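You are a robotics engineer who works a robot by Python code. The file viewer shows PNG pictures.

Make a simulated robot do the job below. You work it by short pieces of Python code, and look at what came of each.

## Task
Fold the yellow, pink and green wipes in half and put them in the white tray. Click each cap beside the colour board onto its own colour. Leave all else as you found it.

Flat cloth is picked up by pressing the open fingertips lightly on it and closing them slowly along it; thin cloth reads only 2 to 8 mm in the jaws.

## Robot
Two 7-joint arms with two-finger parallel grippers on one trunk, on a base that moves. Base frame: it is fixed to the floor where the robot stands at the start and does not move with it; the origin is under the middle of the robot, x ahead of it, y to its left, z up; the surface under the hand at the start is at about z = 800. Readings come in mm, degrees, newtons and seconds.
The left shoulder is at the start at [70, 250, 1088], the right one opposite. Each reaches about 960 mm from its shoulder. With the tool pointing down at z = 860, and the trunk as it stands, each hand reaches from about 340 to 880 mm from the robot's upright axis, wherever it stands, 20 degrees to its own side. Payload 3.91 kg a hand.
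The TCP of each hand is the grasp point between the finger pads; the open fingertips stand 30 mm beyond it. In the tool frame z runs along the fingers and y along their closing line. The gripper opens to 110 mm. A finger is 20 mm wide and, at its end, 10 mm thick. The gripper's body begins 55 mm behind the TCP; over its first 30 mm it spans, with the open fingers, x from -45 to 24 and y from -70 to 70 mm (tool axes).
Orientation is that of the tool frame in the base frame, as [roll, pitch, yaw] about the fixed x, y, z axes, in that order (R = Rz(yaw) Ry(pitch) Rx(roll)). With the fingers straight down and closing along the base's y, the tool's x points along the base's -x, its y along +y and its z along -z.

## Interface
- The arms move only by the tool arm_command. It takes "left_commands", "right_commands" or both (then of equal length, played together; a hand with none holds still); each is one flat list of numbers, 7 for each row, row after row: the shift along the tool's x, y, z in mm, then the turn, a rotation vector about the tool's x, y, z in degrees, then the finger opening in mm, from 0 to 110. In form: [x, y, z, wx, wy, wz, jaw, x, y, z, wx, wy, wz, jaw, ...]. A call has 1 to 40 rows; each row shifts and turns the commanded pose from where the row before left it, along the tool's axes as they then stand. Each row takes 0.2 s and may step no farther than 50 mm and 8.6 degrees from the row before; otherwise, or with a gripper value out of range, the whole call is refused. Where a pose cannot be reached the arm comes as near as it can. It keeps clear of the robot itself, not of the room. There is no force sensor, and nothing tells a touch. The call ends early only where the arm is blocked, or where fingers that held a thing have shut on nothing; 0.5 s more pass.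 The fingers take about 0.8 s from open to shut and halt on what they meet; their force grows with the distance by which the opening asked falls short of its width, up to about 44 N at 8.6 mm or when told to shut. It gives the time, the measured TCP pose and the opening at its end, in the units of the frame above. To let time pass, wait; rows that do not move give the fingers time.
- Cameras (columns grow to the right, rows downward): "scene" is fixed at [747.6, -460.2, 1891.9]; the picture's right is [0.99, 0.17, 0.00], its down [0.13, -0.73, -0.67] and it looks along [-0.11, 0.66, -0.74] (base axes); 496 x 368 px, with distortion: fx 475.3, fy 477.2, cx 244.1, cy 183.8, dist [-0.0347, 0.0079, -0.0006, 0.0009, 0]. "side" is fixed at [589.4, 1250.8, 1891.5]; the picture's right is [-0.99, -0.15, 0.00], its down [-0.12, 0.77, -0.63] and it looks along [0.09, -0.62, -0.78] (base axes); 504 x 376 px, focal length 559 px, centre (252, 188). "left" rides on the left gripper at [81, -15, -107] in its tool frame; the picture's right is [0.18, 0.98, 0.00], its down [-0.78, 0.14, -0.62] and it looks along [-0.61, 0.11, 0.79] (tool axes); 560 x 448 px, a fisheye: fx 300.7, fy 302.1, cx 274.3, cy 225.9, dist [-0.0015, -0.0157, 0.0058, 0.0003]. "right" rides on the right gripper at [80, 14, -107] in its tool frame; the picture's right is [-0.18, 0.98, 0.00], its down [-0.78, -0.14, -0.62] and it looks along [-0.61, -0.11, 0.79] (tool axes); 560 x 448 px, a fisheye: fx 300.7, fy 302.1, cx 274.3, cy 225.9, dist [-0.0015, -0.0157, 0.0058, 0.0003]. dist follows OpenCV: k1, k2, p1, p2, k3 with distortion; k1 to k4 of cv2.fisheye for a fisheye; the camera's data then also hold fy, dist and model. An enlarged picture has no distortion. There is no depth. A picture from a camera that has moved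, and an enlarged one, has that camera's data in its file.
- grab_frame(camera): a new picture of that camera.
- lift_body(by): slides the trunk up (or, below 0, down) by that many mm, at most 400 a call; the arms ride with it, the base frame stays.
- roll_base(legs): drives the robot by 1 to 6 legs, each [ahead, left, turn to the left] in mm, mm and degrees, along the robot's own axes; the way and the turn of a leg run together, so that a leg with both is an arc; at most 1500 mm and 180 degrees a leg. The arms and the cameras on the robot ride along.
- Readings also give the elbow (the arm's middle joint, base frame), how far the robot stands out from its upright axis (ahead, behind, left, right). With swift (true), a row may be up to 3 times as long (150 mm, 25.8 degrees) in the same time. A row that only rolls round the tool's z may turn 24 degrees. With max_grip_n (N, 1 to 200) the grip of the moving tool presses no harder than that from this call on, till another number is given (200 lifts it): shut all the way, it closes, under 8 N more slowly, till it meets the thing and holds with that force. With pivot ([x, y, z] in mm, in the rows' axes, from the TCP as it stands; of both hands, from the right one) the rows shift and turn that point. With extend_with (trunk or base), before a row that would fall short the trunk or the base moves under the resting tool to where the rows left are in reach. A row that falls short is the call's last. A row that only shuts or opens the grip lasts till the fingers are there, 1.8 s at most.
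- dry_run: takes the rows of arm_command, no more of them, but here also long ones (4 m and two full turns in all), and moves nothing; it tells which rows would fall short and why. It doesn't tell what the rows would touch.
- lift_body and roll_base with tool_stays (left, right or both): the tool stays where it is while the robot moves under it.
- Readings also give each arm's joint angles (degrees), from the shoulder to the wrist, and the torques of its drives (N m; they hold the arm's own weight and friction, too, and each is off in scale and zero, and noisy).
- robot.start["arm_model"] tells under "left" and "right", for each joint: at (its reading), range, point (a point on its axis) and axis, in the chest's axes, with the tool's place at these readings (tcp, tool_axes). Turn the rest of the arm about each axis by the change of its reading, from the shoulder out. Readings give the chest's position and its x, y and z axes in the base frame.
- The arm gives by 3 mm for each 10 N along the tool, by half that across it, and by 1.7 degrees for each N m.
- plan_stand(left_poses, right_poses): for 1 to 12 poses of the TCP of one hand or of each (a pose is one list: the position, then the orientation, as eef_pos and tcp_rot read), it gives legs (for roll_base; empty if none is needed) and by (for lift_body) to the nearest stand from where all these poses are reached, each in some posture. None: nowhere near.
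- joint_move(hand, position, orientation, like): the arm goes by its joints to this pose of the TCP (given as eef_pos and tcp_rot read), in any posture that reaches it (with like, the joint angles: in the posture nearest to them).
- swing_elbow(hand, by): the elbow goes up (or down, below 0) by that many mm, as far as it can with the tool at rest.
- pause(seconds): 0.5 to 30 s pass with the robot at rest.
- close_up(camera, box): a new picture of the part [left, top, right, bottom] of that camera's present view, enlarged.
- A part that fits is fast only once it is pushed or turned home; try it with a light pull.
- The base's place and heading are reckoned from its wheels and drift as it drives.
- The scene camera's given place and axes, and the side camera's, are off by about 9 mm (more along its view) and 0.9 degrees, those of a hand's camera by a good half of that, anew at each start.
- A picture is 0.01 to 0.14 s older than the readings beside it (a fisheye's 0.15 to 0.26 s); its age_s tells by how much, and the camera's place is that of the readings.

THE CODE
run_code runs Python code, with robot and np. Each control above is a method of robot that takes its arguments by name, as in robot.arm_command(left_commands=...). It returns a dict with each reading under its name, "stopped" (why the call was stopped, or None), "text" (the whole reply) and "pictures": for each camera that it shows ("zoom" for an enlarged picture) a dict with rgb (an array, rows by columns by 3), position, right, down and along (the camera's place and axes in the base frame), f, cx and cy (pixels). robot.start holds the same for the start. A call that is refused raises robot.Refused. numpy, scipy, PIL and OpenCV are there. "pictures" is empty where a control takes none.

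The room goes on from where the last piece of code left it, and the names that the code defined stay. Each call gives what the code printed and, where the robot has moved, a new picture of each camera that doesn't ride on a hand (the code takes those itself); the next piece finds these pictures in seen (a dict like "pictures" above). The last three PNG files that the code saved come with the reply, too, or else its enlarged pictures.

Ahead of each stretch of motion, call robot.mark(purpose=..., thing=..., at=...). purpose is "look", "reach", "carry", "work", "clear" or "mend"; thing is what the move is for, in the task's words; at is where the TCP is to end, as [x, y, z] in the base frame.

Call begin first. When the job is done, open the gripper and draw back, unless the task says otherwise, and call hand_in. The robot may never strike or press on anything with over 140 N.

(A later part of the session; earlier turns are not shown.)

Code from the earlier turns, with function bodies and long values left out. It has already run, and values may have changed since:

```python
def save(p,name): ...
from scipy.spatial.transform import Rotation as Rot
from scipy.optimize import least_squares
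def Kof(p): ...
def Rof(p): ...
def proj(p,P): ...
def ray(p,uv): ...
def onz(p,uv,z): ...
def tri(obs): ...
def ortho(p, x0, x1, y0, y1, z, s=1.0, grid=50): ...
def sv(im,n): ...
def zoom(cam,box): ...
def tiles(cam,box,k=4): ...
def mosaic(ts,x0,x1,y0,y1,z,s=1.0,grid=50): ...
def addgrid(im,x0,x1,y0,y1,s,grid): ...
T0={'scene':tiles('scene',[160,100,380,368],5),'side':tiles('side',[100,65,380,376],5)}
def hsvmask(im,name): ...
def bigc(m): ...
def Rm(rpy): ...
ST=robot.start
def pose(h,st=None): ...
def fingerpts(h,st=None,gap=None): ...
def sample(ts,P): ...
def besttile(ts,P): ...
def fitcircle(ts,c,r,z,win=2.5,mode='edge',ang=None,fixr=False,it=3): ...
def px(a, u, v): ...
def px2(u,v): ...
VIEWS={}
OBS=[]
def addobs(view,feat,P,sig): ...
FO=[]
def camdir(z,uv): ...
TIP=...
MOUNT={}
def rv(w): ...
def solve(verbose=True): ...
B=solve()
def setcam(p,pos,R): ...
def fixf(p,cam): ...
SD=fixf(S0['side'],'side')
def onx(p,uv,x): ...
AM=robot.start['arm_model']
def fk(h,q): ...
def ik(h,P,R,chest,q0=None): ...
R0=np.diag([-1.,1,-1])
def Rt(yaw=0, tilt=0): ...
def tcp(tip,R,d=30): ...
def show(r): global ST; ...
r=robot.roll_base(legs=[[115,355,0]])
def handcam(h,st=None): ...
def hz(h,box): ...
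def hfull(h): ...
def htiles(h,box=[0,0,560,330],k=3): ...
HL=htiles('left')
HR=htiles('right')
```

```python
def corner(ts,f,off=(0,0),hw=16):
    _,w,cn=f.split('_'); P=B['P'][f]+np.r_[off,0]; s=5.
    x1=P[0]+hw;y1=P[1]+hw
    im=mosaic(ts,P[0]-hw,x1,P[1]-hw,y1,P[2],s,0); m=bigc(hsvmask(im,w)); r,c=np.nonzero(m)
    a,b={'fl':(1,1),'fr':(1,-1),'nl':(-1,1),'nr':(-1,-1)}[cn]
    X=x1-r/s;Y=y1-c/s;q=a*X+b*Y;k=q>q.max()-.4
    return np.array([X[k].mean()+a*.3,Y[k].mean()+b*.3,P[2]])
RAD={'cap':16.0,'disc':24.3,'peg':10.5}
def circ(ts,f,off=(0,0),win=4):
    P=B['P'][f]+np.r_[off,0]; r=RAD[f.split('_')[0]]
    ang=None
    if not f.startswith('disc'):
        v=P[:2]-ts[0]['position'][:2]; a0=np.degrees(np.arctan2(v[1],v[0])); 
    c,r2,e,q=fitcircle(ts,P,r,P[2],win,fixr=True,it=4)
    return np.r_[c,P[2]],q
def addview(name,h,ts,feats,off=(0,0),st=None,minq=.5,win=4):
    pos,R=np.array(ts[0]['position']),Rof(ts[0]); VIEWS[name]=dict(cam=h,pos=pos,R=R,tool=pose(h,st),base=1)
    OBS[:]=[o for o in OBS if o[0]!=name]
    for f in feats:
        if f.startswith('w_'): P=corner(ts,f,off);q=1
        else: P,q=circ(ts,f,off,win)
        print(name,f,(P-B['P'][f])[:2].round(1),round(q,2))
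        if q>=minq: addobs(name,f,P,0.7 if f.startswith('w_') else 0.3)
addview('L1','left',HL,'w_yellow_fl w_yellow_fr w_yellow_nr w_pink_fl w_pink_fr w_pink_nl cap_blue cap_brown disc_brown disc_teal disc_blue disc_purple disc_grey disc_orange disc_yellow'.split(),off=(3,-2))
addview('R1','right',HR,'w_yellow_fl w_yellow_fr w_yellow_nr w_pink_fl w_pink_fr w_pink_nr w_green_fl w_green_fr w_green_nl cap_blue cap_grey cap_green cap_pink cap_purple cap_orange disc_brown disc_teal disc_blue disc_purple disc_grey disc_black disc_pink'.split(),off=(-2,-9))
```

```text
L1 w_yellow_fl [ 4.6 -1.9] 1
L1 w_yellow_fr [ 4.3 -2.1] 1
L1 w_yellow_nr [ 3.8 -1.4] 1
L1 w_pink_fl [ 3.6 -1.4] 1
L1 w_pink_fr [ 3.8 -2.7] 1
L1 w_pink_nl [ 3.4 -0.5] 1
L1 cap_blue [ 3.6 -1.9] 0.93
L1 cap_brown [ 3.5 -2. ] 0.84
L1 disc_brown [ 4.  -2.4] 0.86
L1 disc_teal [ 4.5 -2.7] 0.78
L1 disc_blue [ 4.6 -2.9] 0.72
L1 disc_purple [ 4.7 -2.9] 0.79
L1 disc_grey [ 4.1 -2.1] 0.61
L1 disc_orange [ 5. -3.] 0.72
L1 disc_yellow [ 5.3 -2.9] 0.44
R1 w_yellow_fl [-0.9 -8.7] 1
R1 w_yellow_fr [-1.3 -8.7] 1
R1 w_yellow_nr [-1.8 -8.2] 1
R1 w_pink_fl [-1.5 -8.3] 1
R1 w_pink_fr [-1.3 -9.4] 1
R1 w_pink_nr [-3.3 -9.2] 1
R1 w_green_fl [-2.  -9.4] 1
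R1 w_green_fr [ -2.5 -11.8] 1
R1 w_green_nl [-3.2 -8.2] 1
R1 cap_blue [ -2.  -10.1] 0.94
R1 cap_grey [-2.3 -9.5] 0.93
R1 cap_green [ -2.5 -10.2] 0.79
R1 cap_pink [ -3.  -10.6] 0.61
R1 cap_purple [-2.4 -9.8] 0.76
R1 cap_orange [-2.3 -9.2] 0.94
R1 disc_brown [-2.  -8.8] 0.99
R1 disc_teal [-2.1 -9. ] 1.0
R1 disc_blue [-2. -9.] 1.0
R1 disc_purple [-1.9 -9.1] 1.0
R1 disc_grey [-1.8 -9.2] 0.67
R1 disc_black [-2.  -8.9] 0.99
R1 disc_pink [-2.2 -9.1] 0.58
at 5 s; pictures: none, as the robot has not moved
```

```python
def solve(verbose=True,fixmap=False):
    feats=sorted({o[1] for o in OBS}); hv=[v for v in VIEWS if VIEWS[v]['tool'] is not None]
    idx={};n=0;x0=[]
    def add(k,v):
        nonlocal n; idx[k]=slice(n,n+len(v)); n+=len(v); x0.extend(XL.get(k,v))
    for c in('scene','side','left','right'): add('c_'+c,[0]*6)
    for c in('left','right'): add('a_'+c,[0]*6)
    add('base',[0]*3)
    for v in hv: add('v_'+v,[0]*6)
    add('z',[800,10,11,16]); add('pw',[9.6]); 
    for f in feats:
        o=[o for o in OBS if o[1]==f][0];V=VIEWS[o[0]];d=o[2]@V['R'];P=V['pos']+d*(805-V['pos'][2])/d[2]; add(f,list(P[:2]))
    def toolp(x,v):
        p,R=VIEWS[v]['tool'];e=x[idx['v_'+v]]+x[idx['a_'+VIEWS[v]['cam']]]; p=p+e[:3];R=rv(e[3:])@R
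        if VIEWS[v]['base']:
            b=x[idx['base']];Rb=rv([0,0,b[2]]);c=np.array([111,357,0.]); p=Rb@(p-c)+c+[b[0],b[1],0];R=Rb@R
        return p,R
    def mount(x,h):
        e=x[idx['c_'+h]]; return MOUNT[h][0]+e[:3],MOUNT[h][1]@rv(e[3:]).T
    def camp(x,v):
        V=VIEWS[v]
        if V['tool'] is None:
            e=x[idx['c_'+V['cam']]]; return V['pos']+e[:3],V['R']@rv(e[3:]).T
        p,R=toolp(x,v); mp,mR=mount(x,V['cam']); return p+R@mp,mR@R.T
    ZC={'w':[1,0,0,0],'disc':[1,1,0,0],'peg':[1,1,1,0],'cap':[1,0,0,1]}
    def P3(x,f):
        return np.r_[x[idx[f]],x[idx['z']]@ZC[f.split('_')[0]]+(.5 if f[0]=='w' else 0)]
    vl=list(VIEWS); ov=np.array([vl.index(o[0]) for o in OBS]); oi=np.array([idx[o[1]].start for o in OBS]); oz=np.array([ZC[o[1].split('_')[0]] for o in OBS]); oz0=np.array([.5*(o[1][0]=='w') for o in OBS]); od=np.array([o[2] for o in OBS]); os_=np.array([o[3] for o in OBS])
    def err(C,d): return C-d*(C@d)
    def res(x):
        cp={v:camp(x,v) for v in VIEWS}; r=[]
        cpos=np.array([cp[v][0] for v in vl])[ov]; cR=np.array([cp[v][1] for v in vl])[ov]
        P=np.stack([x[oi],x[oi+1],oz@x[idx['z']]+oz0],1); C=np.einsum('nij,nj->ni',cR,P-cpos)
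        r.append(((C-od*(C*od).sum(1)[:,None])/os_[:,None]).ravel())
        mm={h:mount(x,h) for h in MOUNT}
        for h,s,xs,g,d in FO:
            mp,mR=mm[h]; r.append(err(mR@(np.array([xs*x[idx['pw']][0],s*g/2,30])-mp),d)/.3)
        for c,h,pt,d in TIP:
            p,R=toolp(x,h); r.append(err(cp[c][1]@(p+R@np.array(pt)-cp[c][0]),d)/2.)
        for c in('scene','side'): e=x[idx['c_'+c]]; r+= [e[:3]/7,e[3:]/.6]
        for c in('left','right'): e=x[idx['c_'+c]]; r+= [e[:3]/4,e[3:]/.4]; e=x[idx['a_'+c]]; r+= [e[:3]/2.5,e[3:]/.3]
        for v in hv: e=x[idx['v_'+v]]; r+= [e[:3]/1.2,e[3:]/.2]
        r.append(x[idx['base']]/[6,6,.5])
        r.append([(x[idx['pw']][0]-9.7)/.5])
        return np.concatenate(r)
    s=least_squares(res,np.array(x0,float),loss='soft_l1',f_scale=2.0,max_nfev=25); x=s.x
    for k in idx: XL[k]=list(x[idx[k]])
    cov=np.linalg.inv(s.jac.T@s.jac); sd=np.sqrt(np.diag(cov))
    T={v:toolp(x,v) for v in hv}
    if verbose:
        for k in idx:
            if k[:2] in('c_','a_') or k in('z','pw','base'): print(k,x[idx[k]].round(2),sd[idx[k]].round(2))
        for v in hv: print(v,'true-told',(T[v][0]-VIEWS[v]['tool'][0]).round(1),np.degrees(Rot.from_matrix(T[v][1]@VIEWS[v]['tool'][1].T).as_rotvec()).round(2))
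        rr=np.linalg.norm(s.fun[:3*(len(OBS)+len(FO)+len(TIP))].reshape(-1,3),axis=1)
        print('rms',np.sqrt((rr**2).mean()),[(OBS[i][:2],round(rr[i],1)) for i in range(len(OBS)) if rr[i]>2], rr[len(OBS):].round(1))
    return dict(P={f:P3(x,f) for f in feats},cam={v:camp(x,v) for v in VIEWS},mount={h:mount(x,h) for h in MOUNT},z=x[idx['z']],tool=T)
XL={}
B=solve()
TC={c:[fixf(t,c) for t in T0[c]] for c in T0}
HRc=[setcam(t,*B['cam']['R1']) for t in HR]
s=2.;im=mosaic(HRc,430,760,-30,900,B['z'][0]+.5,s,0); im2=mosaic(TC['side'],430,760,-30,900,B['z'][0]+.5,s,0)
for w in('yellow','pink','green'):
  for I in (im,im2):
    m=bigc(hsvmask(I,w)); r,c=np.nonzero(m); X=760-r/s;Y=900-c/s
    k=abs(X-597)<3; yl,yr=Y[k].max(),Y[k].min()
    print(w,'mid y',yl,yr,'yrange',Y.min(),Y.max(),[ (round(y),X[abs(Y-y)<2].min(),X[abs(Y-y)<2].max()) for y in np.linspace(yr+20,yl-20,5)])
for f,P in B['P'].items():
    if f[0]=='w': print(f,P.round(1))
```

```text
g_red'), np.float64(8.3)), (('scene', 'disc_orange'), np.float64(13.7)), (('scene', 'peg_orange'), np.float64(8.1)), (('scene', 'disc_yellow'), np.float64(13.5)), (('scene', 'peg_yellow'), np.float64(7.8)), (('scene', 'disc_green'), np.float64(13.3)), (('scene', 'peg_green'), np.float64(7.4)), (('scene', 'disc_teal'), np.float64(14.0)), (('scene', 'peg_teal'), np.float64(8.6)), (('scene', 'disc_blue'), np.float64(13.7)), (('scene', 'peg_blue'), np.float64(8.2)), (('scene', 'disc_purple'), np.float64(13.1)), (('scene', 'peg_purple'), np.float64(8.1)), (('scene', 'cap_pink'), np.float64(2.0)), (('scene', 'disc_pink'), np.float64(13.0)), (('scene', 'peg_pink'), np.float64(7.7)), (('scene', 'disc_brown'), np.float64(13.6)), (('scene', 'peg_brown'), np.float64(9.0)), (('scene', 'disc_black'), np.float64(13.3)), (('scene', 'peg_black'),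 np.float64(8.7)), (('scene', 'disc_grey'), np.float64(12.7)), (('scene', 'peg_grey'), np.float64(8.3)), (('scene', 'disc_white'), np.float64(12.5)), (('scene', 'peg_white'), np.float64(8.2)), (('side', 'cap_red'), np.float64(15.9)), (('side', 'disc_red'), np.float64(8.8)), (('side', 'peg_red'), np.float64(24.0)), (('side', 'cap_orange'), np.float64(28.8)), (('side', 'disc_orange'), np.float64(16.3)), (('side', 'peg_orange'), np.float64(15.3)), (('side', 'cap_yellow'), np.float64(43.3)), (('side', 'disc_yellow'), np.float64(23.7)), (('side', 'peg_yellow'), np.float64(9.3)), (('side', 'cap_green'), np.float64(52.2)), (('side', 'disc_green'), np.float64(31.1)), (('side', 'peg_green'), np.float64(10.6)), (('side', 'cap_teal'), np.float64(22.6)), (('side', 'disc_teal'), np.float64(10.0)), (('side', 'peg_teal'), np.float64(20.7)), (('side', 'cap_blue'), np.float64(50.0)), (('side', 'disc_blue'), np.float64(18.0)), (('side', 'peg_blue'), np.float64(11.1)), (('side', 'cap_purple'), np.float64(39.5)), (('side', 'disc_purple'), np.float64(25.1)), (('side', 'peg_purple'), np.float64(3.4)), (('side', 'cap_pink'), np.float64(58.3)), (('side', 'disc_pink'), np.float64(32.7)), (('side', 'peg_pink'), np.float64(8.5)), (('side', 'cap_brown'), np.float64(18.2)), (('side', 'disc_brown'), np.float64(13.0)), (('side', 'peg_brown'), np.float64(19.2)), (('side', 'cap_black'), np.float64(31.8)), (('side', 'disc_black'), np.float64(20.4)), (('side', 'peg_black'), np.float64(9.7)), (('side', 'cap_grey'), np.float64(39.2)), (('side', 'disc_grey'), np.float64(27.3)), (('side', 'peg_grey'), np.float64(2.7)), (('side', 'cap_white'), np.float64(28.8)), (('side', 'disc_white'), np.float64(34.5)), (('side', 'peg_white'), np.float64(10.4)), (('right', 'cap_yellow'), np.float64(16.5)), (('right', 'cap_teal'),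 np.float64(3.3)), (('right', 'cap_white'), np.float64(6.6)), (('right', 'cap_orange'), np.float64(9.9)), (('right', 'cap_brown'), np.float64(9.4)), (('right', 'disc_red'), np.float64(6.6)), (('right', 'disc_teal'), np.float64(4.4)), (('right', 'disc_brown'), np.float64(4.8)), (('right', 'disc_black'), np.float64(4.9)), (('right', 'peg_red'), np.float64(17.7)), (('right', 'peg_teal'), np.float64(18.0)), (('right', 'peg_blue'), np.float64(24.0)), (('right', 'peg_brown'), np.float64(19.3)), (('right', 'peg_black'), np.float64(28.1)), (('right', 'peg_grey'), np.float64(33.4)), (('scene', 'w_yellow_fl'), np.float64(16.4)), (('scene', 'w_yellow_fr'), np.float64(14.5)), (('scene', 'w_yellow_nl'), np.float64(15.5)), (('scene', 'w_yellow_nr'), np.float64(13.7)), (('scene', 'w_pink_fl'), np.float64(14.2)), (('scene', 'w_pink_fr'), np.float64(12.4)), (('scene', 'w_pink_nl'), np.float64(13.5)), (('scene', 'w_green_fl'), np.float64(12.2)), (('scene', 'w_green_fr'), np.float64(10.3)), (('side', 'w_yellow_fl'), np.float64(6.7)), (('side', 'w_yellow_fr'), np.float64(14.8)), (('side', 'w_yellow_nr'), np.float64(19.0)), (('side', 'w_pink_fl'), np.float64(16.4)), (('side', 'w_pink_fr'), np.float64(27.7)), (('side', 'w_pink_nl'), np.float64(20.4)), (('side', 'w_green_fl'), np.float64(29.0)), (('side', 'w_green_fr'), np.float64(39.0)), (('side', 'w_green_nr'), np.float64(50.7)), (('left', 'w_yellow_nl'), np.float64(12.6)), (('left', 'w_yellow_nr'), np.float64(18.9)), (('left', 'w_pink_nl'), np.float64(19.0)), (('left', 'w_pink_nr'), np.float64(17.9)), (('left', 'w_green_fr'), np.float64(2.9)), (('left', 'w_green_nl'), np.float64(17.4)), (('right', 'w_yellow_fr'), np.float64(13.8)), (('right', 'w_pink_fl'), np.float64(10.7)), (('right', 'w_pink_nr'), np.float64(5.5)), (('right', 'w_green_fr'),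 np.float64(6.7)), (('right', 'w_green_nl'), np.float64(7.3)), (('right', 'w_green_nr'), np.float64(8.0)), (('L1', 'w_yellow_fl'), np.float64(16.4)), (('L1', 'w_yellow_fr'), np.float64(8.0)), (('L1', 'w_yellow_nr'), np.float64(6.9)), (('L1', 'w_pink_fl'), np.float64(8.4)), (('L1', 'w_pink_fr'), np.float64(20.4)), (('L1', 'w_pink_nl'), np.float64(9.8)), (('L1', 'cap_blue'), np.float64(72.5)), (('L1', 'cap_brown'), np.float64(47.4)), (('L1', 'disc_brown'), np.float64(11.4)), (('L1', 'disc_teal'), np.float64(7.8)), (('L1', 'disc_blue'), np.float64(3.6)), (('L1', 'disc_purple'), np.float64(10.5)), (('L1', 'disc_grey'), np.float64(9.2)), (('L1', 'disc_orange'), np.float64(11.9)), (('R1', 'w_yellow_fl'), np.float64(21.1)), (('R1', 'w_yellow_fr'), np.float64(9.3)), (('R1', 'w_yellow_nr'), np.float64(12.8)), (('R1', 'w_pink_fl'), np.float64(8.3)), (('R1', 'w_pink_fr'), np.float64(10.0)), (('R1', 'w_pink_nr'), np.float64(28.9)), (('R1', 'w_green_fl'), np.float64(11.7)), (('R1', 'w_green_fr'), np.float64(25.5)), (('R1', 'w_green_nl'), np.float64(30.7)), (('R1', 'cap_blue'), np.float64(17.1)), (('R1', 'cap_grey'), np.float64(17.4)), (('R1', 'cap_green'), np.float64(12.8)), (('R1', 'cap_pink'), np.float64(25.1)), (('R1', 'cap_orange'), np.float64(15.7)), (('R1', 'disc_brown'), np.float64(8.2)), (('R1', 'disc_teal'), np.float64(4.1)), (('R1', 'disc_blue'), np.float64(4.4)), (('R1', 'disc_purple'), np.float64(4.3)), (('R1', 'disc_grey'), np.float64(9.1)), (('R1', 'disc_black'), np.float64(9.1))] [10.6  9.5 10.8 11.1 14.6 15.4 15.2 15.8 11.   9.2 16.2 19.5]
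yellow mid y 861.5 594.0 yrange 594.0 871.5 [(614, np.float64(473.0), np.float64(727.0)), (671, np.float64(477.5), np.float64(729.5)), (728, np.float64(475.5), np.float64(736.5)), (785, np.float64(482.0), np.float64(734.0)), (842, np.float64(490.0), np.float64(730.5))]
yellow mid y 857.0 608.0 yrange 605.5 858.5 [(628, np.float64(488.0), np.float64(736.0)), (680, np.float64(495.0), np.float64(740.5)), (732, np.float64(495.0), np.float64(747.0)), (785, np.float64(498.0), np.float64(743.5)), (837, np.float64(495.5), np.float64(742.5))]
pink mid y 563.0 313.5 yrange 312.5 565.0 [(334, np.float64(482.0), np.float64(728.0)), (386, np.float64(487.0), np.float64(731.5)), (438, np.float64(485.0), np.float64(738.0)), (491, np.float64(539.5), np.float64(734.5)), (543, np.float64(544.5), np.float64(732.0))]
pink mid y 578.0 331.5 yrange 329.5 584.0 [(352, np.float64(502.0), np.float64(733.5)), (403, np.float64(494.0), np.float64(738.5)), (455, np.float64(494.5), np.float64(744.5)), (506, np.float64(497.0), np.float64(741.0)), (558, np.float64(494.5), np.float64(740.0))]
green mid y 285.5 52.0 yrange 48.5 291.0 [(72, np.float64(504.0), np.float64(728.0)), (120, np.float64(496.0), np.float64(733.5)), (169, np.float64(494.0), np.float64(739.0)), (217, np.float64(495.0), np.float64(735.0)), (266, np.float64(491.0), np.float64(733.0))]
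green mid y 303.0 59.0 yrange 56.5 305.0 [(79, np.float64(486.0), np.float64(731.5)), (130, np.float64(499.5), np.float64(736.0)), (181, np.float64(500.5), np.float64(742.5)), (232, np.float64(488.5), np.float64(739.0)), (283, np.float64(528.5), np.float64(738.0))]
w_green_fl [734.  271.7 799.7]
w_green_fr [727.8  19.2 799.7]
w_green_nl [468.5 272.4 799.7]
w_green_nr [477.7  17.8 799.7]
w_pink_fl [735.7 561.1 799.7]
w_pink_fr [729.8 307.5 799.7]
w_pink_nl [482.6 570.  799.7]
w_pink_nr [464.5 306.7 799.7]
w_yellow_fl [737.7 854.6 799.7]
w_yellow_fr [731.7 597.6 799.7]
w_yellow_nl [484.2 861.6 799.7]
w_yellow_nr [478.6 606.4 799.7]
at 5 s; pictures: none, as the robot has not moved
```

```python
import types
_ls=least_squares
def gn(res,x,iters=8,k=2.0):
    x=np.array(x,float)
    for it in range(iters):
        r=res(x); J=np.stack([(res(x+np.eye(len(x))[i]*1e-4)-r)/1e-4 for i in range(len(x))],1)
        w=np.ones_like(r) if it<2 else 1/np.sqrt(1+(r/k)**2)
        dx=-np.linalg.solve(J.T@(J*w[:,None]),J.T@(w*r)); x=x+dx
        if it>=3 and abs(dx).max()<.01: break
    return types.SimpleNamespace(x=x,fun=res(x),jac=J)
def least_squares(f,x0,**kw):
    if 'max_nfev' in kw: return gn(f,x0)
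    return _ls(f,x0,**kw)
XL={}
B=solve()
TC={c:[fixf(t,c) for t in T0[c]] for c in T0}
HRc=[setcam(t,*B['cam']['R1']) for t in HR]
s=2.;im=mosaic(HRc,430,760,-30,900,B['z'][0]+.5,s,0); im2=mosaic(TC['side'],430,760,-30,900,B['z'][0]+.5,s,0)
for w in('yellow','pink','green'):
  for I in (im,im2):
    m=bigc(hsvmask(I,w)); r,c=np.nonzero(m); X=760-r/s;Y=900-c/s
    k=abs(X-597)<3; yl,yr=Y[k].max(),Y[k].min()
    print(w,'mid y',yl,yr,'yrange',Y.min(),Y.max(),[ (round(y),float(X[abs(Y-y)<2].min()),float(X[abs(Y-y)<2].max())) for y in np.linspace(yr+20,yl-20,5)])
for f,P in B['P'].items():
    if f[0]=='w': print(f,P.round(1))
```

```text
c_scene [-2.76  5.62 -3.41 -0.82  0.06  0.52] [3.5  3.34 3.57 0.08 0.09 0.18]
c_side [-5.45 -5.78 -3.96 -0.04 -0.42 -0.52] [3.73 3.7  3.55 0.09 0.1  0.18]
c_left [-6.86 -1.72 -3.15  0.18  0.09  0.21] [0.69 0.79 0.54 0.23 0.26 0.17]
c_right [ 0.88 -0.83  0.32 -0.31 -0.17  0.12] [0.65 0.79 0.54 0.22 0.25 0.17]
a_left [-0.56 -2.1   0.34  0.01  0.18 -0.21] [1.88 1.87 1.83 0.23 0.25 0.22]
a_right [ 1.63  2.12  0.58  0.19 -0.14 -0.05] [1.88 1.87 1.84 0.22 0.24 0.22]
base [0.66 3.19 0.21] [1.75 2.19 0.17]
z [800.43   9.59  10.71  15.17] [2.24 0.27 0.12 0.29]
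pw [9.67] [0.12]
left true-told [-0.5 -2.1  0.4] [ 0.07  0.16 -0.26]
right true-told [1.8 2.  1.2] [ 0.23 -0.21 -0.06]
L1 true-told [-1.9  2.4  0.4] [-0.04  0.28 -0.05]
R1 true-told [2.1 7.9 0.1] [ 0.24 -0.12  0.15]
rms 0.5662391288942322 [(('right', 'peg_red'), np.float64(2.3)), (('right', 'peg_black'), np.float64(2.3))] [0.2 0.5 0.4 0.1 0.2 0.3 0.4 0.2 1.5 1.9 0.8 1.1]
yellow mid y 823.0 570.5 yrange 570.0 825.5 [(590, 469.5, 719.0), (644, 476.0, 722.5), (697, 476.0, 728.5), (750, 482.5, 725.5), (803, 492.5, 723.0)]
yellow mid y 824.0 570.0 yrange 570.0 826.0 [(590, 469.0, 719.0), (644, 475.5, 722.5), (697, 476.0, 729.0), (750, 478.5, 725.5), (804, 475.5, 723.5)]
pink mid y 540.0 287.0 yrange 286.5 541.5 [(307, 469.5, 719.5), (360, 476.5, 723.0), (414, 476.5, 729.5), (467, 533.0, 726.0), (520, 539.5, 723.5)]
pink mid y 540.0 286.5 yrange 286.0 545.5 [(306, 484.5, 719.0), (360, 476.5, 723.0), (413, 476.0, 729.0), (467, 478.5, 726.0), (520, 476.0, 723.5)]
green mid y 257.0 3.0 yrange 1.5 262.0 [(23, 484.0, 719.5), (76, 477.0, 723.5), (130, 477.0, 730.0), (184, 479.0, 726.5), (237, 476.5, 724.5)]
green mid y 256.5 2.5 yrange 2.0 258.5 [(22, 469.5, 719.5), (76, 483.5, 723.0), (130, 481.5, 729.5), (183, 470.0, 726.5), (236, 512.0, 724.0)]
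w_green_fl [723.7 255.2 800.9]
w_green_fr [719.7   6.6 800.9]
w_green_nl [473.  261.8 800.9]
w_green_nr [468.9  12.8 800.9]
w_pink_fl [723.1 538.5 800.9]
w_pink_fr [719.2 290.3 800.9]
w_pink_nl [472.4 545.3 800.9]
w_pink_nr [469.1 296.9 800.9]
w_yellow_fl [722.9 822.4 800.9]
w_yellow_fr [718.7 574.1 800.9]
w_yellow_nl [472.7 827.5 800.9]
w_yellow_nr [468.6 580.6 800.9]
at 5 s; pictures: none, as the robot has not moved
```

```python
CMD={h:[*pose(h),110.] for h in('left','right')}
OFF={'left':np.array([-1.9,2.4,0.4]),'right':np.array([2.1,7.9,0.1])} # true - told
def slerp(Ra,Rb,t): return Ra@Rot.from_rotvec(Rot.from_matrix(Ra.T@Rb).as_rotvec()*t).as_matrix()
def ease(t,k=0.6): return (1-k)*t+k*(3*t*t-2*t**3)
def seg(a,b,n,k=0.6):
    return [[a[0]+(b[0]-a[0])*ease(t,k),slerp(a[1],b[1],ease(t,k)),a[2]+(b[2]-a[2])*min(1,t*1.0)] for t in np.arange(1,n+1)/n]
def rows(h,path):
    p,R,_=CMD[h]; out=[]
    for q,S,j in path:
        d=R.T@(q-p); w=np.degrees(Rot.from_matrix(R.T@S).as_rotvec()); out+=[*map(float,d),*map(float,w),float(np.clip(j,0,110))]; p,R=q,S
    return out
def stat(paths):
    for h,pa in paths.items():
        a=np.array(rows(h,pa)).reshape(-1,7); print(h,len(a),'rows; max step',np.linalg.norm(a[:,:3],axis=1).max().round(1),np.linalg.norm(a[:,3:6],axis=1).max().round(1))
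def dry(**paths):
    stat(paths); r=robot.dry_run(**{h+'_commands':rows(h,p) for h,p in paths.items()}); print(r['text'][:900]); return r
def play(opt={},quiet=False,**paths):
    global ST
    r=robot.arm_command(**{h+'_commands':rows(h,p) for h,p in paths.items()},**opt); ST=r
    for h,p in paths.items(): CMD[h]=list(p[-1])
    if r['stopped']: print('STOPPED',r['stopped'])
    for h in paths:
        p,R=pose(h,r)
        if not quiet: print('t',r['t'],h,p,'meas-cmd',(p-CMD[h][0]).round(1),np.degrees(Rot.from_matrix(R@CMD[h][1].T).as_rotvec()).round(1),'gap',r[h+'_finger_gap'],'q',np.round(r[h+'_joint angles']).astype(int).tolist(),'el',np.round(r[h+'_elbow']).astype(int).tolist(),'tq',r[h+'_joint torques'])
    return r
YAW={'left':-90,'right':90}
def wp(h,tip,tilt,jaw,yaw=None):
    R=Rt(YAW[h] if yaw is None else yaw,tilt); return [tcp(np.array(tip,float)-OFF[h],R),R,jaw]
PIN={'yellow':{'left':(599.5,802),'right':(595,592)},'pink':{'left':(599.5,518.5),'right':(595,308.5)},'green':{'left':(600,234.5),'right':(595,24.5)}}
pa={h:seg(CMD[h],wp(h,(*PIN['yellow'][h],822),0,50),14,.5) for h in CMD}
d=dry(**pa)
```

```text
left 14 rows; max step 14.8 8.0
right 14 rows; max step 17.6 8.0
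every row is in reach
at 5 s; pictures: scene, side
```

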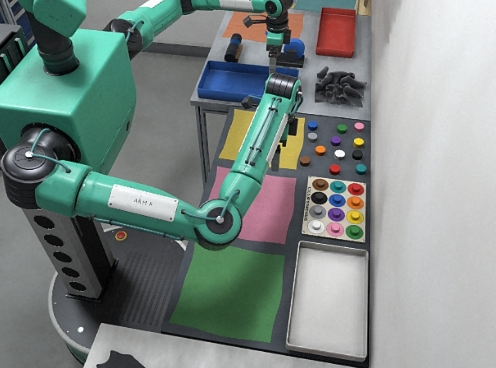

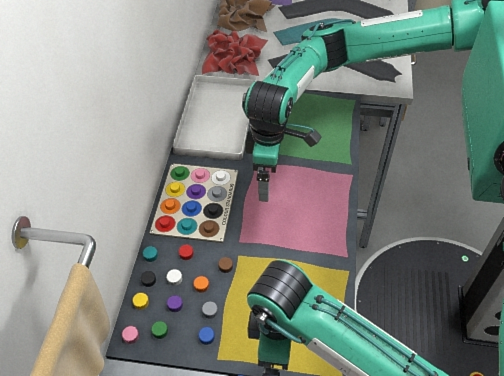

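```python
robot.mark(purpose='reach',thing='yellow wipe',at=[601,800,830])
r=play(**pa)
PL=hfull('left');PR=hfull('right')
sv(np.hstack([PL['rgb'],PR['rgb']]),'a.png')
HL=htiles('left',[0,0,560,280]);HR=htiles('right',[0,0,560,280])
sv(np.hstack([mosaic(HL,430,830,540,870,801,1.6),mosaic(HR,430,830,540,870,801,1.6)]),'b.png')
```

```text
t 8.8 left [600.7 798.8 851.7] meas-cmd [-0.7 -0.8  0.1] [0.2 0.3 0.3] gap 49.9 q [35, 73, -45, 111, 74, -88, -57] el [278, 982, 1067] tq [13.19, 12.63, 8.66, 2.65, -0.12, -0.37, 0.02]
t 8.8 right [591.6 582.8 852.7] meas-cmd [-1.3 -1.3  0.8] [-0.   0.1  0.2] gap 49.9 q [74, -13, -91, 74, 74, -88, -3] el [552, 212, 1060] tq [21.84, -3.72, 8.59, 1.24, -0.03, 0.03, -0.13]
at 9 s; pictures: scene, side, a.png, b.png
```

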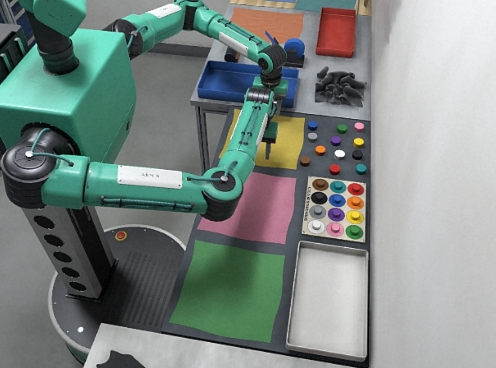

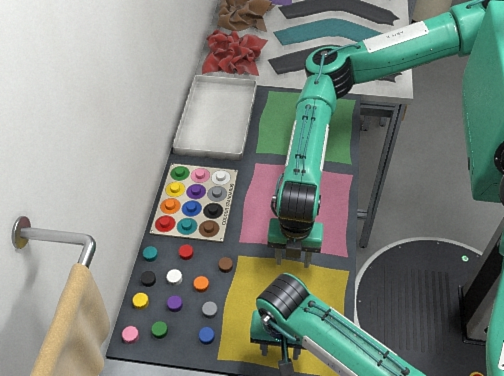

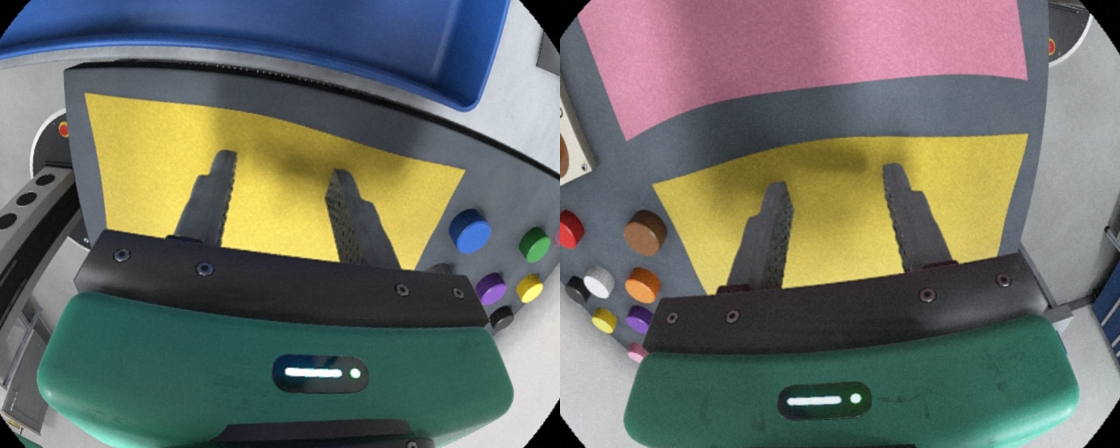

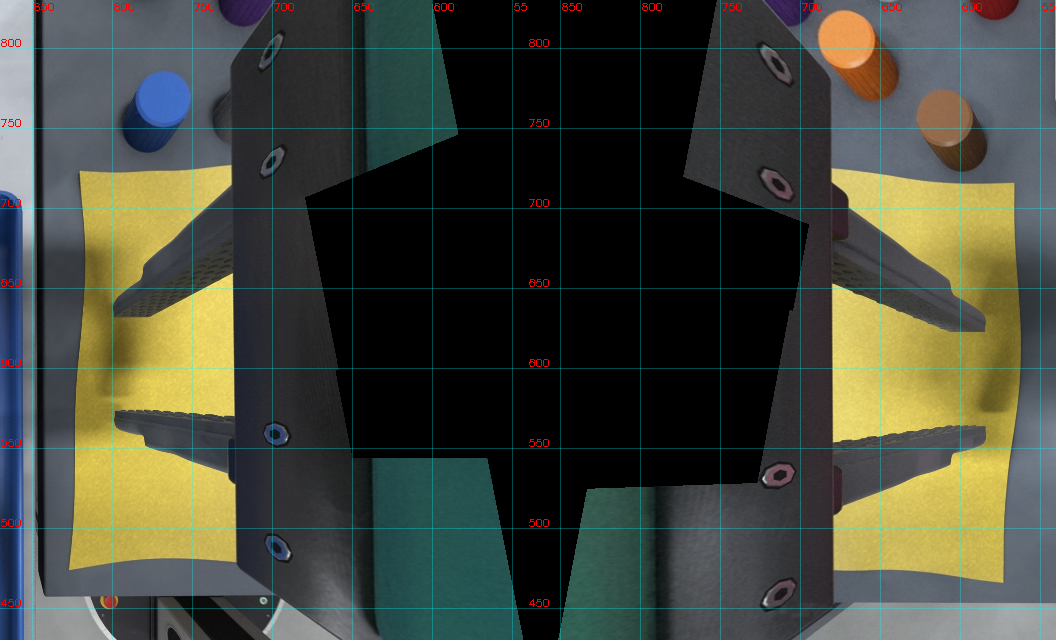

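```python
def addfinger(h,gap,pts):
    pass
addview('L2','left',HL,'w_yellow_fl w_yellow_nl cap_blue cap_green cap_purple cap_yellow'.split(),off=(1,-2))
addview('R2','right',HR,'w_yellow_fr w_yellow_nr w_pink_fl w_pink_nl cap_brown cap_orange cap_white cap_yellow'.split(),off=(-2.5,-7.5))
B=solve()
```

```text
L2 w_yellow_fl [ 0.5 -1.9] 1
L2 w_yellow_nl [ 1.3 -0.2] 1
L2 cap_blue [-0.9 -0.6] 0.86
L2 cap_green [-2.6 -0.4] 0.74
L2 cap_purple [-2.9  0.5] 0.6
L2 cap_yellow [-4.4  0.8] 0.68
R2 w_yellow_fr [-2.8 -7.8] 1
R2 w_yellow_nr [-2.3 -7.5] 1
R2 w_pink_fl [-2.8 -7.6] 1
R2 w_pink_nl [-2.8 -7.4] 1
R2 cap_brown [-3.  -7.5] 0.79
R2 cap_orange [-2.7 -7.6] 0.7
R2 cap_white [-2.2 -7.4] 0.66
R2 cap_yellow [-1.8 -7.5] 0.37
c_scene [-1.8   5.65 -3.49 -0.82  0.08  0.56] [3.42 3.18 3.49 0.07 0.09 0.18]
c_side [-5.95 -5.7  -3.89 -0.03 -0.41 -0.48] [3.67 3.47 3.46 0.09 0.1  0.18]
c_left [-6.9  -2.41 -3.03 -0.03  0.09  0.12] [0.59 0.58 0.49 0.16 0.22 0.16]
c_right [ 1.07 -1.29  0.34 -0.44 -0.23  0.06] [0.58 0.59 0.5  0.16 0.22 0.16]
a_left [-0.98 -2.35  0.63 -0.15  0.11 -0.22] [1.81 1.82 1.8  0.18 0.19 0.21]
a_right [ 2.04  2.36  0.29  0.08 -0.05 -0.07] [1.82 1.83 1.8  0.17 0.2  0.21]
base [0.85 3.31 0.19] [1.63 1.98 0.15]
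z [800.23   9.57  10.72  15.17] [2.07 0.25 0.12 0.27]
pw [9.68] [0.12]
left true-told [-0.9 -2.2  0.6] [-0.07  0.11 -0.28]
right true-told [2.1 2.1 1. ] [ 0.11 -0.14 -0.07]
L1 true-told [-2.4  2.6  0.4] [-0.22  0.27 -0.08]
R1 true-told [ 2.3  8.1 -0.1] [ 0.11 -0.04  0.14]
L2 true-told [-1.4  2.   1. ] [-0.22  0.02  0.  ]
R2 true-told [2.8 7.4 0.1] [0.07 0.01 0.08]
rms 0.5612082839008576 [(('right', 'peg_red'), np.float64(2.3)), (('right', 'peg_black'), np.float64(2.3))] [0.2 0.5 0.5 0.2 0.3 0.2 0.3 0.2 1.7 2.  1.  1. ]
at 9 s; pictures: none, as the robot has not moved
```

```python
OFF={'left':np.array([-1.8,1.5,1.0]),'right':np.array([2.0,6.5,0.4])}
pa={h:seg(CMD[h],wp(h,(*PIN['yellow'][h],799),0,50),5,.9) for h in CMD}
r=play(**pa)
sv(np.hstack([hz('left',[170,90,400,274])['rgb'],hz('right',[160,100,390,284])['rgb']]),'a.png')
```

```text
t 10.3 left [600.8 800.1 830.4] meas-cmd [-0.5 -0.4  2.4] [ 0.3 -0.1  0.1] gap 49.9 q [34, 72, -46, 110, 72, -85, -57] el [278, 980, 1060] tq [10.37, 11.37, 6.27, 2.34, -0.03, -0.02, -0.17]
t 10.3 right [591.1 584.9 832.1] meas-cmd [-1.9 -0.6  3.5] [ 0.  -0.   0.2] gap 49.9 q [72, -14, -92, 73, 73, -87, -4] el [548, 215, 1049] tq [18.94, -4.44, 6.7, 0.84, 0.12, -0.01, -0.26]
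at 10 s; pictures: scene, side, a.png
```

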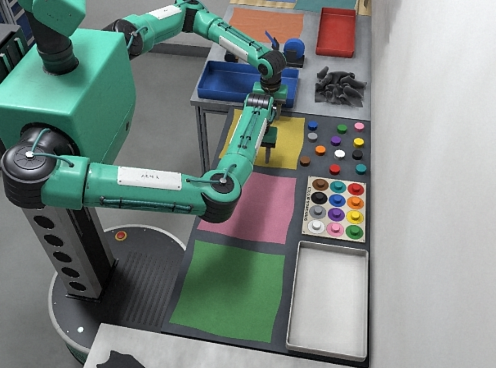

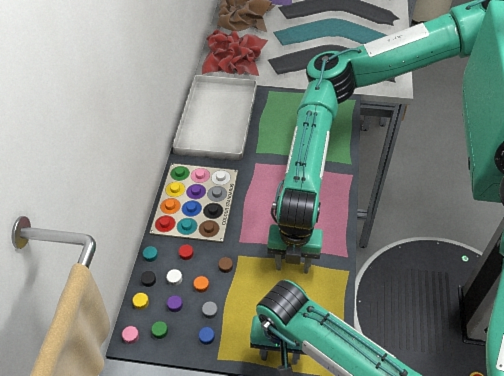

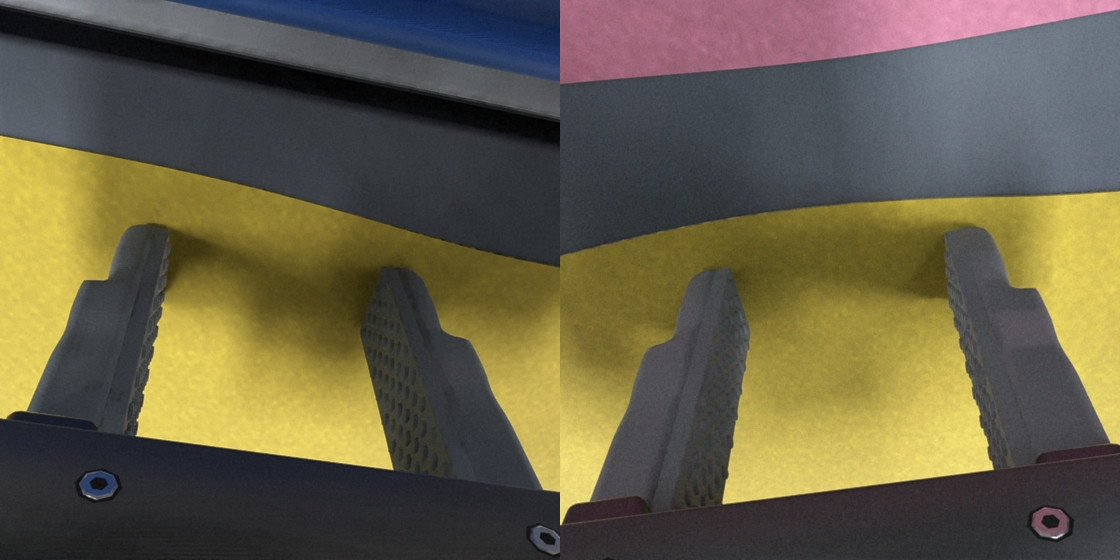

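```python
robot.mark(purpose='work',thing='yellow wipe',at=[601,800,830])
def closing(h,js): return [[CMD[h][0],CMD[h][1],j] for j in js]
js=[45,40,35,30,25,20,15,10,5,0,0]
r=play(**{h:closing(h,js) for h in CMD})
sv(np.hstack([hfull('left')['rgb'],hfull('right')['rgb']]),'a.png')
sv(np.hstack([zoom('side',[200,230,380,376])['rgb'][:368],zoom('scene',[200,90,330,186])['rgb'][:368]]),'b.png')
```

```text
t 14.5 left [601.1 799.7 830.4] meas-cmd [-0.2 -0.8  2.4] [0.2 0.1 0.2] gap 1.9 q [34, 72, -46, 110, 72, -86, -57] el [278, 979, 1059] tq [10.93, 11.85, 6.04, 2.3, -0.08, -0.17, -0.03]
t 14.5 right [591.2 585.1 832.1] meas-cmd [-1.8 -0.4  3.5] [-0.2  0.2  0.1] gap 1.9 q [72, -14, -92, 72, 73, -87, -4] el [547, 217, 1049] tq [19.76, -3.27, 7.28, 0.75, -0.37, 0.28, -0.21]
at 15 s; pictures: scene, side, a.png, b.png
```

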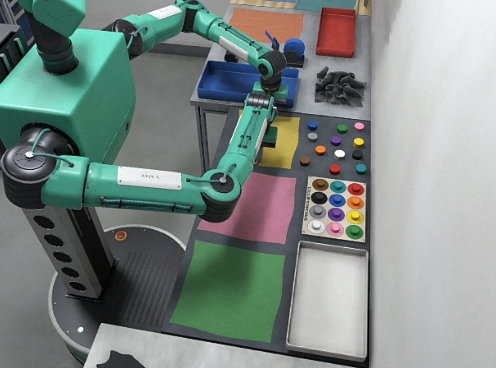

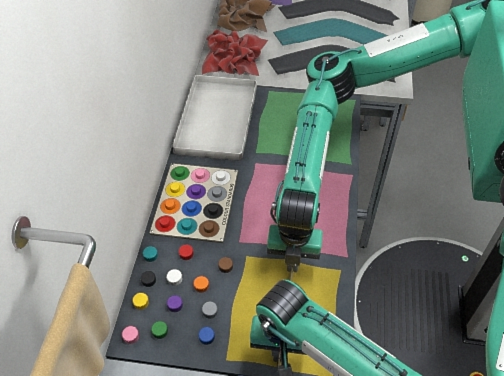

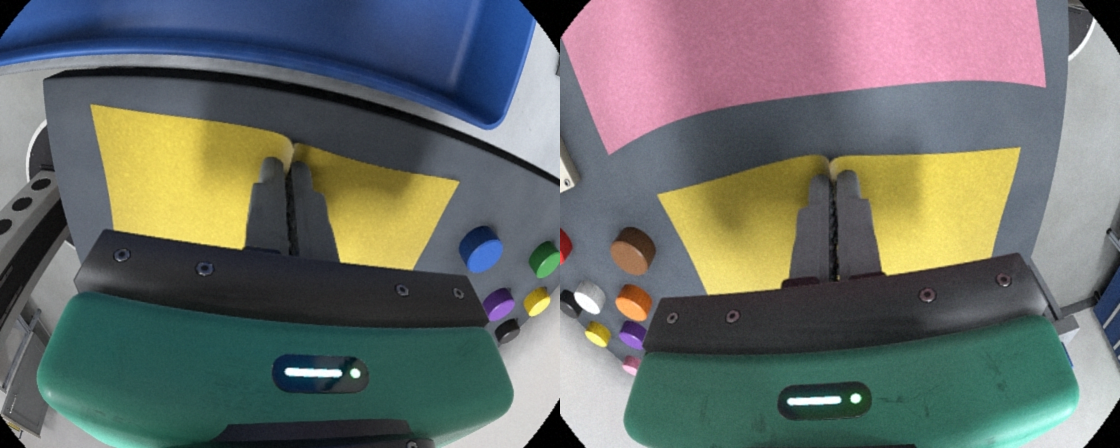

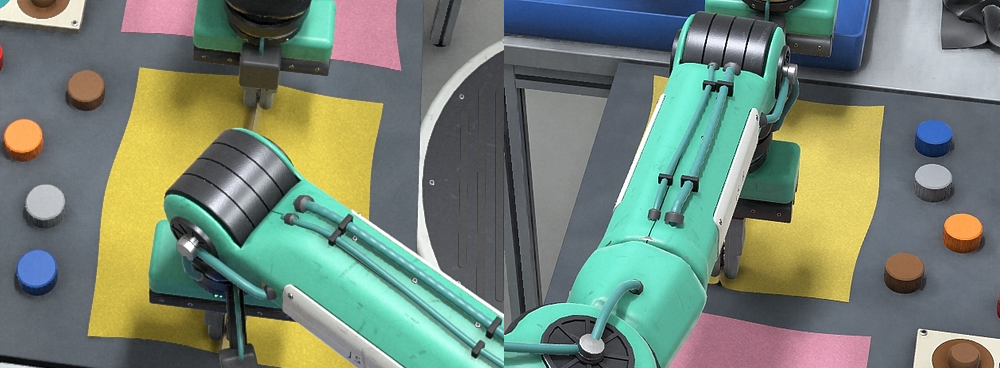

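```python
robot.mark(purpose='work',thing='yellow wipe',at=[601,800,985])
pa={h:seg(CMD[h],wp(h,(*PIN['yellow'][h],955),0,0),10,.8) for h in CMD}
d=dry(**pa)
r=play(**pa)
sv(np.hstack([hfull('left')['rgb'],hfull('right')['rgb']]),'a.png')
sv(np.hstack([zoom('side',[200,230,380,376])['rgb'][:368],zoom('scene',[200,70,340,186])['rgb'][:368]]),'b.png')
```

```text
left 10 rows; max step 21.6 0.0
right 10 rows; max step 21.6 0.0
every row is in reach
t 17.0 left [601.1 799.8 984.7] meas-cmd [-0.2 -0.7  0.7] [-0.2  0.3  0.2] gap 1.9 q [47, 74, -38, 114, 84, -104, -55] el [289, 985, 1094] tq [12.26, 10.91, 7.72, 0.75, -0.4, -0.26, -0.1]
t 17.0 right [592.  585.2 985.5] meas-cmd [-1.  -0.3  0.9] [-0.2  0.1 -0. ] gap 1.9 q [84, -14, -81, 77, 82, -99, -1] el [564, 217, 1126] tq [21.75, -1.79, 8.92, -0.21, -0.02, -0.21, -0.25]
at 18 s; pictures: scene, side, a.png, b.png
```

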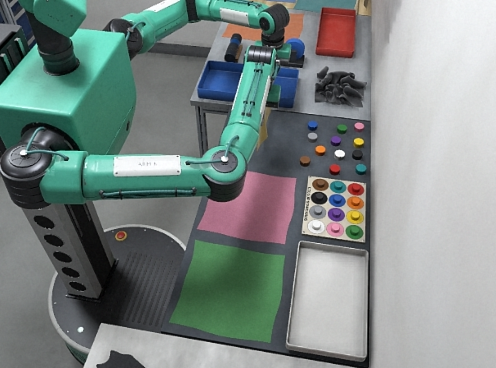

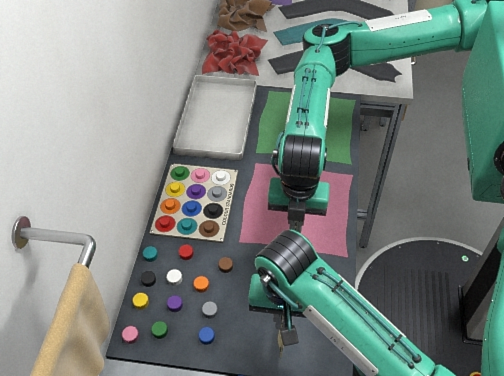

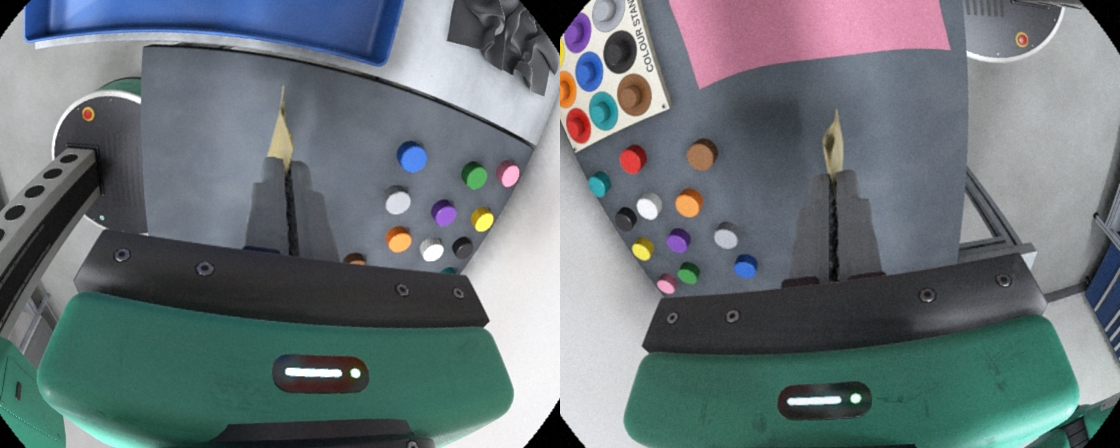

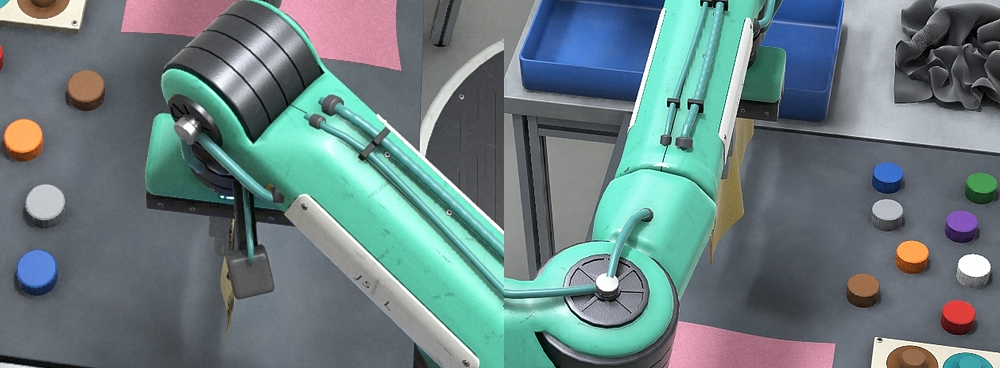

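```python
TY={'left':144+103.5,'right':144-103.5}
def bez(a,b,mid,n,k=.8):
    out=[]
    for t in np.arange(1,n+1)/n:
        e=ease(t,k); out.append([(1-e)**2*a[0]+2*e*(1-e)*mid+e*e*b[0],slerp(a[1],b[1],e),a[2]+(b[2]-a[2])*t])
    return out
pa={}
for h in CMD:
    b=wp(h,(893,TY[h],945),25,0); a=CMD[h]; mid=(a[0]+b[0])/2+np.array([20,-30,12.]); pa[h]=bez(a,b,mid,22)
d=dry(**pa)
if 'every row' in d['text']:
    robot.mark(purpose='carry',thing='yellow wipe',at=pa['left'][-1][0].round().tolist())
    r=play(**pa)
    sv(np.hstack([hfull('left')['rgb'],hfull('right')['rgb']]),'a.png')
    sv(np.hstack([zoom('side',[120,20,300,180])['rgb'][:368],zoom('scene',[250,200,450,368])['rgb'][:368]]),'b.png')
```

```text
left 22 rows; max step 39.8 1.6
right 22 rows; max step 39.7 1.6
every row is in reach
t 23.7 left [880.6 244.5 972.3] meas-cmd [-1.5 -1.5  1.1] [0.2 0.1 0. ] gap 1.9 q [79, -6, -71, 53, 48, -85, -35] el [576, 540, 1096] tq [27.12, -3.84, 6.48, 3.15, -0.46, -0.1, -0.14]
t 23.7 right [876.7  33.2 972.9] meas-cmd [-1.6 -0.8  1.1] [ 0.1 -0.   0. ] gap 1.9 q [82, 44, -80, 80, 69, -73, -53] el [478, -162, 1130] tq [24.55, 1.48, 9.81, -0.4, -0.33, 0.32, -0.21]
at 24 s; pictures: scene, side, a.png, b.png
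```

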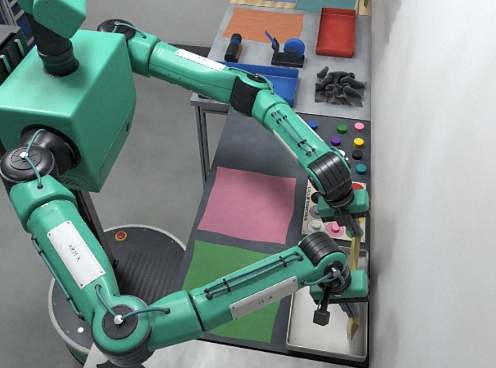

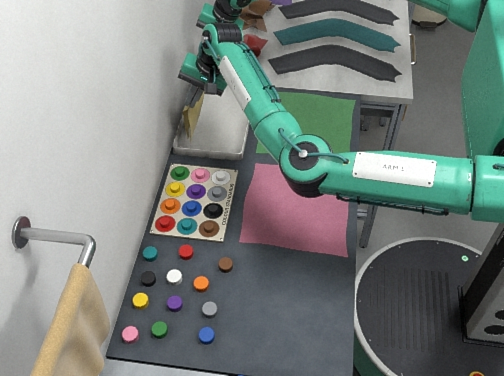

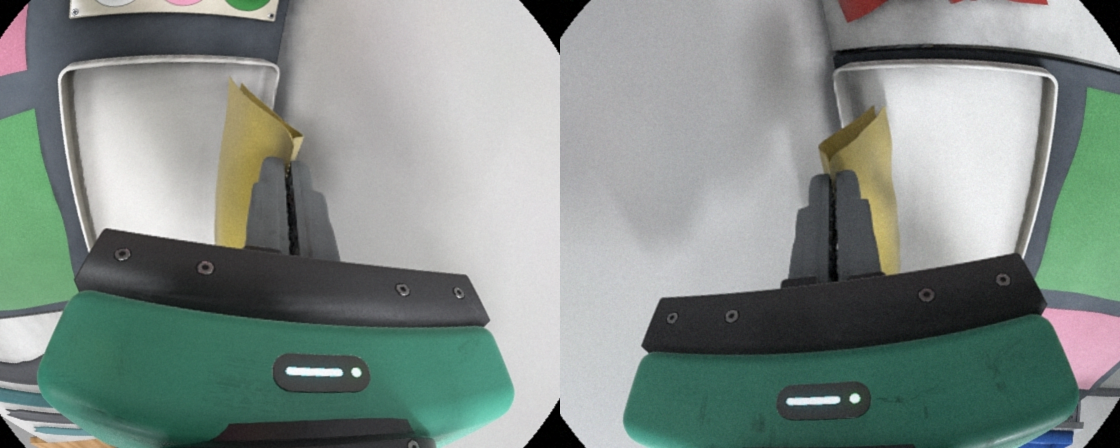

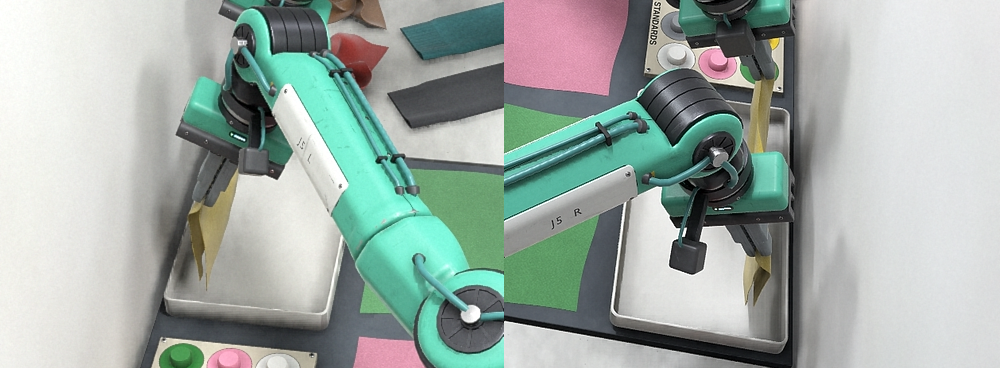

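```python
def wcam(h,p): return setcam(p,np.array(p['position'])+OFF[h],Rof(p))
Za=wcam('left',hz('left',[200,50,325,150])); Zb=fixf(zoom('side',[165,80,232,150]),'side')
Zc=wcam('right',hz('right',[240,70,365,170])); Zd=fixf(zoom('scene',[320,295,390,360]),'scene')
def pad(im,H=560,W=560):
    o=np.zeros((H,W,3),np.uint8);o[:im.shape[0],:im.shape[1]]=im;return o
def grid4(*ps): return np.vstack([np.hstack([pad(p['rgb']) for p in ps[:2]]),np.hstack([pad(p['rgb']) for p in ps[2:]])])
sv(grid4(Za,Zb,Zc,Zd),'a.png')
```

```text
at 24 s; pictures: a.png
```

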